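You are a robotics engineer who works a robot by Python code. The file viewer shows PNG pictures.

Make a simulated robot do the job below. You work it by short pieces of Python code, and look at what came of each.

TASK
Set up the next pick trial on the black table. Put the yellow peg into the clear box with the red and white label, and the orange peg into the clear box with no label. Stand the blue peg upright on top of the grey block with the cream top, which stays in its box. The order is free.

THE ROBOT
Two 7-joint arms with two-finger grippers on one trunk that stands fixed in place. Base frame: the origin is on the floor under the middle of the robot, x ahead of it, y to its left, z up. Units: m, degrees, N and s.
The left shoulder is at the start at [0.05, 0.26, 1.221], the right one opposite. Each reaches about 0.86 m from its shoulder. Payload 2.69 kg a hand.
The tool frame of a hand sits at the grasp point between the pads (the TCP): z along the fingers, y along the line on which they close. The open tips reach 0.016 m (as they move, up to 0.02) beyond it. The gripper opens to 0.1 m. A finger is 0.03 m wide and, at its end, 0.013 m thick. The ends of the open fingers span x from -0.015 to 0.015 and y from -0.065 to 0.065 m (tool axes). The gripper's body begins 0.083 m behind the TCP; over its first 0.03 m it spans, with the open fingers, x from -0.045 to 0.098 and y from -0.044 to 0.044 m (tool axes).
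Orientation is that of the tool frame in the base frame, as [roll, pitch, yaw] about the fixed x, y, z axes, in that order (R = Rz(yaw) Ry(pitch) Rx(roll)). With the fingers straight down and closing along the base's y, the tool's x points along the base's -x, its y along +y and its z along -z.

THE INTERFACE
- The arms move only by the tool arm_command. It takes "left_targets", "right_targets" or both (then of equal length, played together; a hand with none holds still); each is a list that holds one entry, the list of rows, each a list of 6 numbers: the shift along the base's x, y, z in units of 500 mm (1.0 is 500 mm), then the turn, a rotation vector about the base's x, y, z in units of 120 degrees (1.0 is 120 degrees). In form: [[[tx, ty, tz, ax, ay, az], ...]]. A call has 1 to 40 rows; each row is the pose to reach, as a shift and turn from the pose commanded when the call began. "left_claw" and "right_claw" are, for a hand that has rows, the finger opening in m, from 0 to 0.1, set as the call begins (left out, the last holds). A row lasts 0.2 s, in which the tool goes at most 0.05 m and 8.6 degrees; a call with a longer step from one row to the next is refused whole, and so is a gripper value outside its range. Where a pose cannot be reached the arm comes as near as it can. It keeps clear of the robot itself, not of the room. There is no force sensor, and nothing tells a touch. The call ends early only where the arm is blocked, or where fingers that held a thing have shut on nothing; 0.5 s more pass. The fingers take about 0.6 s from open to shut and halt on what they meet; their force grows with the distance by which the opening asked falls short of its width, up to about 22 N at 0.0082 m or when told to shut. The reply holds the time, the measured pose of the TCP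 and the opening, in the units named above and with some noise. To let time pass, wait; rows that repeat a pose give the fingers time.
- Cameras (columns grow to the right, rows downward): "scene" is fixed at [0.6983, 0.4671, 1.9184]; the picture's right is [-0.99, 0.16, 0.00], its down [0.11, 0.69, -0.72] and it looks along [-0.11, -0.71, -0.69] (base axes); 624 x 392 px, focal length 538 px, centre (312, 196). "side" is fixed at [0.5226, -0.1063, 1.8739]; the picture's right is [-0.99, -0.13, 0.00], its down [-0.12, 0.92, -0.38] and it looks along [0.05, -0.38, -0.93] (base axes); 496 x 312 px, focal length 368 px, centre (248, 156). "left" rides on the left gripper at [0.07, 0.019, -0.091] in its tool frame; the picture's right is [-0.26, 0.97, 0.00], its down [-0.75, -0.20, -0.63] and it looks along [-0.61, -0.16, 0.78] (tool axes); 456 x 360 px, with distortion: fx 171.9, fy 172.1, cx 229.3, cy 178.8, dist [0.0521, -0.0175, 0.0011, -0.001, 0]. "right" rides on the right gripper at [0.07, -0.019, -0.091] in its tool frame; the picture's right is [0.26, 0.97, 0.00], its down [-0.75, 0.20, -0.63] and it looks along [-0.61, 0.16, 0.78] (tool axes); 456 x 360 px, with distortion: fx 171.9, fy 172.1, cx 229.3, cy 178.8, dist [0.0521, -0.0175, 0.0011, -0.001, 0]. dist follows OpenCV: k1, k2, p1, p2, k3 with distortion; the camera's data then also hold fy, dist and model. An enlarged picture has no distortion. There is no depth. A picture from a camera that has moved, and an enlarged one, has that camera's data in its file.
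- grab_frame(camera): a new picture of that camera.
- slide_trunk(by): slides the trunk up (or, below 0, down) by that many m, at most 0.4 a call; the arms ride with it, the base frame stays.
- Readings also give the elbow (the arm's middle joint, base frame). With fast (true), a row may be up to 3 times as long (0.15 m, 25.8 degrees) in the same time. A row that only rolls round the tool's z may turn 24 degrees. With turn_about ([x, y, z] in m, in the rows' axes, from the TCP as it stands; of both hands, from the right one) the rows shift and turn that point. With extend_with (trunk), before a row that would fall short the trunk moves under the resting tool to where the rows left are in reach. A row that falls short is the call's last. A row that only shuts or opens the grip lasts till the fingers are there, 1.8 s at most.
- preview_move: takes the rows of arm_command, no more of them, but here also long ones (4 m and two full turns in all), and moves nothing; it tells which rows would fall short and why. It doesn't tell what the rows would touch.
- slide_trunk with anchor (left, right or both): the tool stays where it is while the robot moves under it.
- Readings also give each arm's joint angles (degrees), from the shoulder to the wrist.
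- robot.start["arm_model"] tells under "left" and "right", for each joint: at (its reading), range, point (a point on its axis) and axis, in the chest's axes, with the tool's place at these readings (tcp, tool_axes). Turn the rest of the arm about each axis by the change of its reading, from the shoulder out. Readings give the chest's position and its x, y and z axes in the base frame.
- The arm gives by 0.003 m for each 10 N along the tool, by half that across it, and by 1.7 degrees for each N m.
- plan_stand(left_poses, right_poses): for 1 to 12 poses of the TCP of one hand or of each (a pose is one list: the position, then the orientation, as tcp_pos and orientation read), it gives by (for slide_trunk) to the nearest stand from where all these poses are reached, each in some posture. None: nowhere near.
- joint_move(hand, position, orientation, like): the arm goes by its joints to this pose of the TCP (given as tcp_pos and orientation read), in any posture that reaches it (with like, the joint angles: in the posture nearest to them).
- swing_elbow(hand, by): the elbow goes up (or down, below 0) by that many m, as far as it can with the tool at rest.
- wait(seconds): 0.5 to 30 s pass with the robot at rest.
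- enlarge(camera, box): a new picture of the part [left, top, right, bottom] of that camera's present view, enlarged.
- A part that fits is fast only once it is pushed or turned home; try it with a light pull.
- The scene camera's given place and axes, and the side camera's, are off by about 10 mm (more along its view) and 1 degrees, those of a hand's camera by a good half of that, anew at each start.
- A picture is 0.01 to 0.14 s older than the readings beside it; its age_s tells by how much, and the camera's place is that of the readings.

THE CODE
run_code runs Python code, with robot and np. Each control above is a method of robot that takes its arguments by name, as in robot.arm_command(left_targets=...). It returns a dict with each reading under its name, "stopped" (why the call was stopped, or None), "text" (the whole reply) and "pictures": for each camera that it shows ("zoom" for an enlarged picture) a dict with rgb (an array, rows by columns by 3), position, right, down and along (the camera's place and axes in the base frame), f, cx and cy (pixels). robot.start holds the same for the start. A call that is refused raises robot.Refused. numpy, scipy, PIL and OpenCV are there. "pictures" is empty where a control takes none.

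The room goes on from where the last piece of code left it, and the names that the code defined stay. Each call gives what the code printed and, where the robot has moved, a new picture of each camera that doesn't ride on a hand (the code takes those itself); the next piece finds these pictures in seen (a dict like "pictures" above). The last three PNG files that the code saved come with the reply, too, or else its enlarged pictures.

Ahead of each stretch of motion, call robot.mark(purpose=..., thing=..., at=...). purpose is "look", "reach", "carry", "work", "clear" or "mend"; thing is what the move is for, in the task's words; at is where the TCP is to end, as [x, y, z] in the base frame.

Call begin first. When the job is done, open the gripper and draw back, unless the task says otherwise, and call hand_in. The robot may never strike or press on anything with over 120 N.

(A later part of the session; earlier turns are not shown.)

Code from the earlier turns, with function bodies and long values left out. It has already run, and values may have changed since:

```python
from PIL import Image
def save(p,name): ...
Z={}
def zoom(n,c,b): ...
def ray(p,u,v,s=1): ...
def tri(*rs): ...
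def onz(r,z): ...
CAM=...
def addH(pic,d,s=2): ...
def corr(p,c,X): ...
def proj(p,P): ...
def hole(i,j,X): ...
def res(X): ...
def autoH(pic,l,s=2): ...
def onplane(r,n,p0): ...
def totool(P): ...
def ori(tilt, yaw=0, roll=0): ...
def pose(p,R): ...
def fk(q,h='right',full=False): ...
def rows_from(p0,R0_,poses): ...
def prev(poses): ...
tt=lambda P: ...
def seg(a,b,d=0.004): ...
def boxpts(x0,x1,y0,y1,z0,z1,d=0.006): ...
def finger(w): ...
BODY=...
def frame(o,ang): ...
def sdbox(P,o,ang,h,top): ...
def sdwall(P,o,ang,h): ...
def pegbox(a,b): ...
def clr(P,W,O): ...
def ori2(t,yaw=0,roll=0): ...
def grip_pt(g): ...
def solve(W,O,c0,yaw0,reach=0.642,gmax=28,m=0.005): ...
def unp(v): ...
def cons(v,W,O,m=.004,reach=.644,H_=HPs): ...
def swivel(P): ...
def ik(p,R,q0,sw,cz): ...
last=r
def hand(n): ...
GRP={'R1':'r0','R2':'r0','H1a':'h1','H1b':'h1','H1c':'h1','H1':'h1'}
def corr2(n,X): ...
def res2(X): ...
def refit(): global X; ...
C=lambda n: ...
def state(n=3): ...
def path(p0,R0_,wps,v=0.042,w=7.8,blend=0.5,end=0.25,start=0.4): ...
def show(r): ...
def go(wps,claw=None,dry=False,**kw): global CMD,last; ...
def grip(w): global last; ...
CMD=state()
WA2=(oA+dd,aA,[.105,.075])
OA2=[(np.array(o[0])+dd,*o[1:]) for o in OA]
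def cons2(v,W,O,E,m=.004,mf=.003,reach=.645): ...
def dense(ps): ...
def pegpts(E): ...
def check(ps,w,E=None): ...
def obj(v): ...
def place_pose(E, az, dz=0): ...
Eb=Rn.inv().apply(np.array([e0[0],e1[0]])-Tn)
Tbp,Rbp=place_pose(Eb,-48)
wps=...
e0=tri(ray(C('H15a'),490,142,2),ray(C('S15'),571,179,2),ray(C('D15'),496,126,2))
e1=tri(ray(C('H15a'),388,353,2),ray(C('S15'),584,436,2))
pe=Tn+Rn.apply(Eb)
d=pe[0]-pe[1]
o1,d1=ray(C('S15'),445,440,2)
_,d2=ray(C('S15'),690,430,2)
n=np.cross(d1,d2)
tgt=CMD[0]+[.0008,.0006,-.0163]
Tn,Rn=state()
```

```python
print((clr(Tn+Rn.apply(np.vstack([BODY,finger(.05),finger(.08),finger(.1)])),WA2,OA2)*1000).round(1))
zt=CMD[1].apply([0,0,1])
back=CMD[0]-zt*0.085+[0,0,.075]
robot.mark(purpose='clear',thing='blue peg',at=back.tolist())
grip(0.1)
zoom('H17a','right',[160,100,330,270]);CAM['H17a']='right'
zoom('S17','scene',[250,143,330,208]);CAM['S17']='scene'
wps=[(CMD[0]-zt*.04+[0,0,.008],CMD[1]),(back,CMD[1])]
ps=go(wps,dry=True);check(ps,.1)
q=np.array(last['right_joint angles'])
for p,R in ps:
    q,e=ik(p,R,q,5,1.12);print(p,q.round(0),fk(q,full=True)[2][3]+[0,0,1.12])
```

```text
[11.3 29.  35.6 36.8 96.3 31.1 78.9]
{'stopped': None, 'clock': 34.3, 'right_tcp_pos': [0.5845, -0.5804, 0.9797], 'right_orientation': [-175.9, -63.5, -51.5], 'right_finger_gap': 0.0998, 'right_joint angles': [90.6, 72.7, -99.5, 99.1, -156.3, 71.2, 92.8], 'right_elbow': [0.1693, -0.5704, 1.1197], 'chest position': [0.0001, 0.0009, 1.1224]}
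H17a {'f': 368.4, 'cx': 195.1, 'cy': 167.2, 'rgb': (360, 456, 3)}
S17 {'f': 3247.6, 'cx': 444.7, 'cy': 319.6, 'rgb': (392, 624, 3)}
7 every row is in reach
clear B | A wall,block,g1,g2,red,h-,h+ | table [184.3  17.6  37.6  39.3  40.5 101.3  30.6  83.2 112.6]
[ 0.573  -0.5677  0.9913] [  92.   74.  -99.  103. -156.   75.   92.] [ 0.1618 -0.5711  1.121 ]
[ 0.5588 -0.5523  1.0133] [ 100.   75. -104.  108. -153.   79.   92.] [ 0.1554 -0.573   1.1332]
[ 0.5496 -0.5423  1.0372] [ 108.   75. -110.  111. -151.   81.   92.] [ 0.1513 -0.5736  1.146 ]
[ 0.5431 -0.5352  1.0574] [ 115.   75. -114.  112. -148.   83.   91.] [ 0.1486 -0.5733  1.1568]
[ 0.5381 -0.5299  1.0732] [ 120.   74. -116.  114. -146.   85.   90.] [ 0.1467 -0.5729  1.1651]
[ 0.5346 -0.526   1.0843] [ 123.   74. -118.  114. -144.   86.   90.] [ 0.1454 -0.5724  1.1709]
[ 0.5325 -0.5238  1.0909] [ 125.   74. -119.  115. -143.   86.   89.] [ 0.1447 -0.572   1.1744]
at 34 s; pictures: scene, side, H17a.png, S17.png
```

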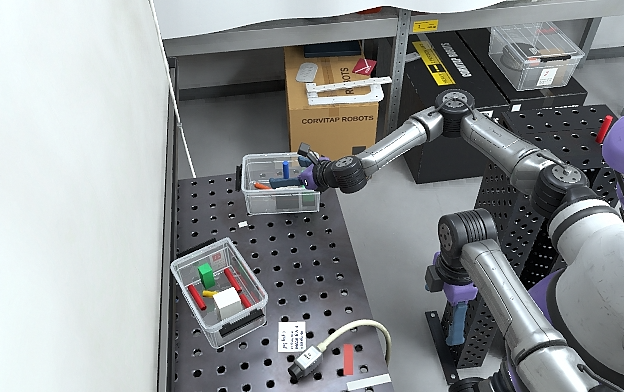

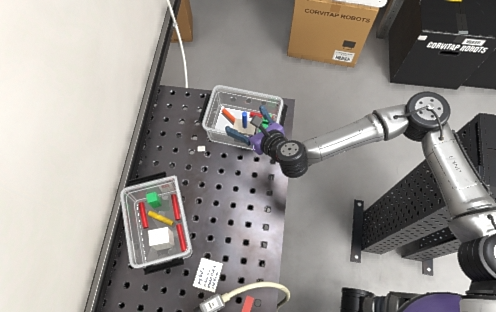

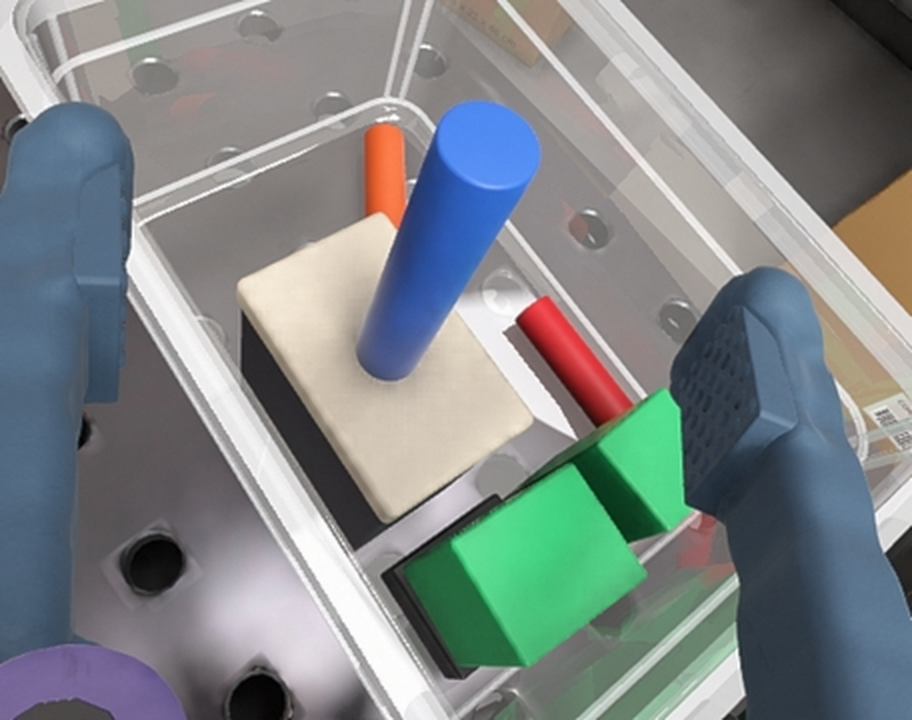

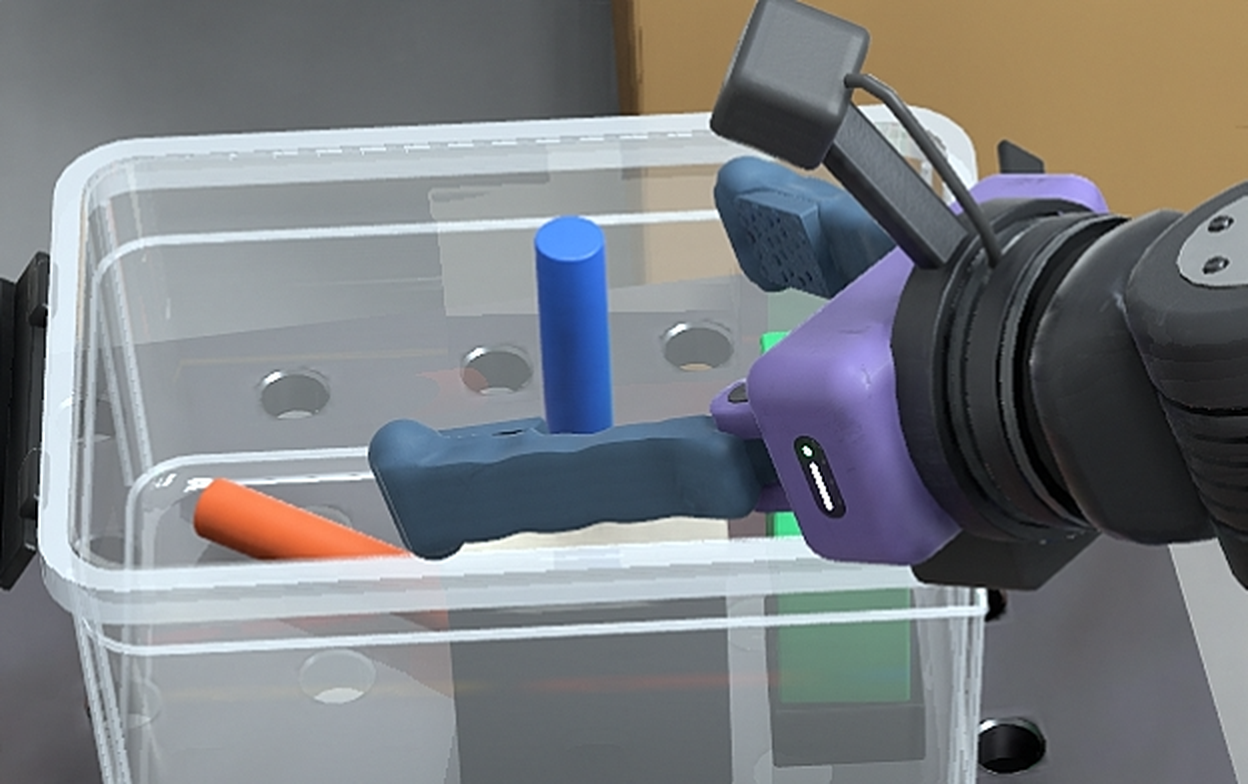

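```python
go(wps)
def zz(c,b): return robot.enlarge(camera=c,box=b)['pictures']['zoom']['rgb']
a=zz('scene',[225,135,345,245]);b=zz('scene',[160,230,290,360])
Image.fromarray(np.vstack([np.hstack([Z['sceneA']['rgb'],a]),np.hstack([Z['sceneB']['rgb'],b])])).save('cmp1.png')
a=zz('side',[195,80,305,155]);b=zz('side',[105,168,265,278])
Image.fromarray(np.vstack([np.hstack([Z['sideA2']['rgb'],a]),np.hstack([Z['sideB']['rgb'],b])])).save('cmp2.png')
```

```text
{'stopped': None, 'clock': 36.0, 'right_tcp_pos': [0.5315, -0.5243, 1.0912], 'right_orientation': [-175.9, -63.5, -51.4], 'right_finger_gap': 0.0998, 'right_joint angles': [99.6, 75.9, -90.0, 114.7, -147.3, 89.9, 83.6], 'right_elbow': [0.1492, -0.5756, 1.1388], 'chest position': [0.0, 0.001, 1.1224]}
err mm [-1.  -0.5  0.3]
at 36 s; pictures: scene, side, cmp1.png, cmp2.png
```

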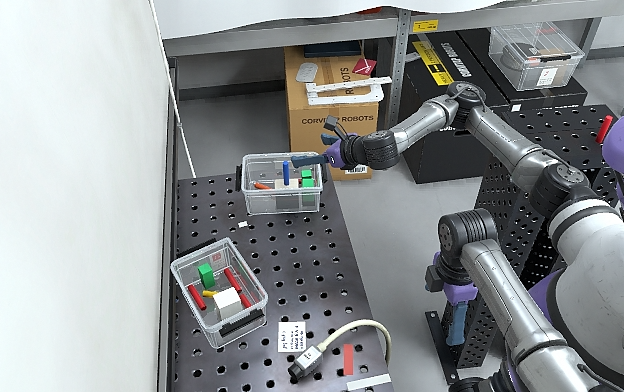

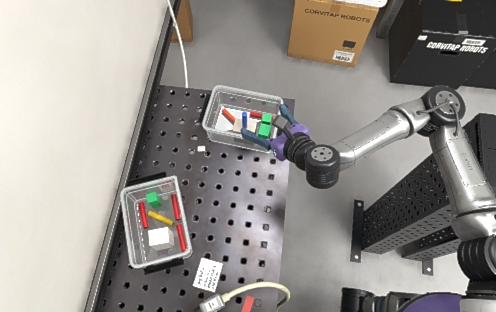

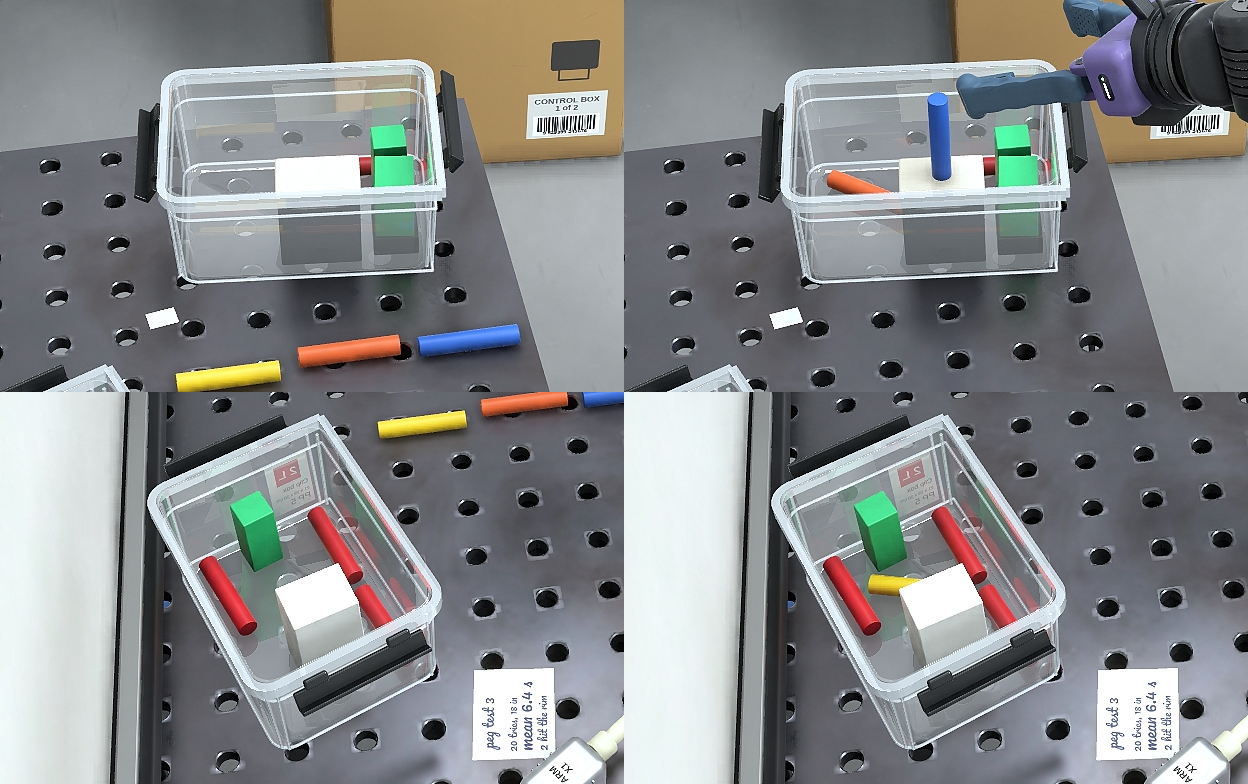

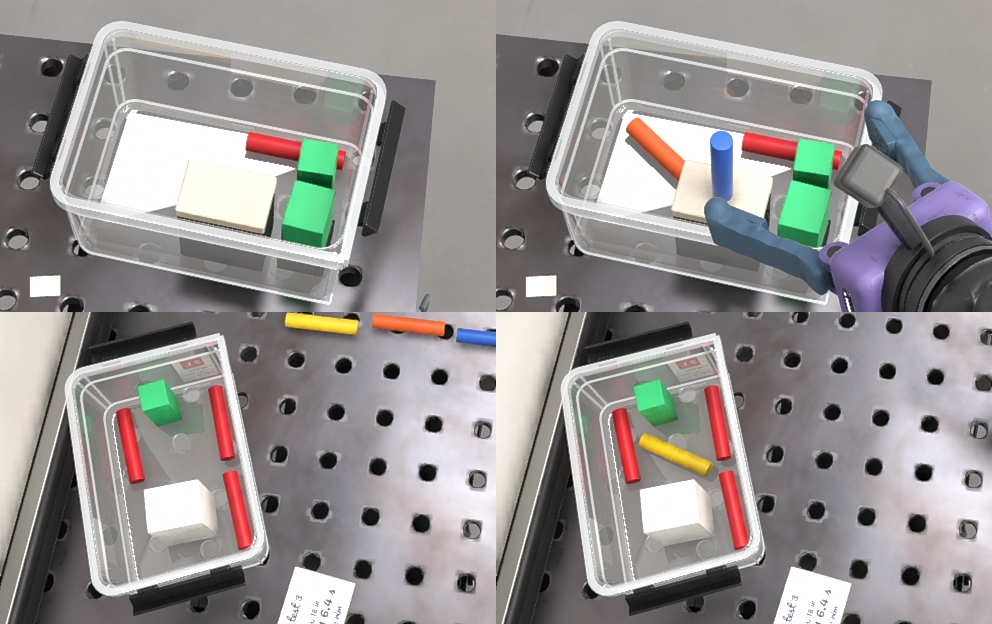

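Request:
hand_in()

```text
Handed in.
```

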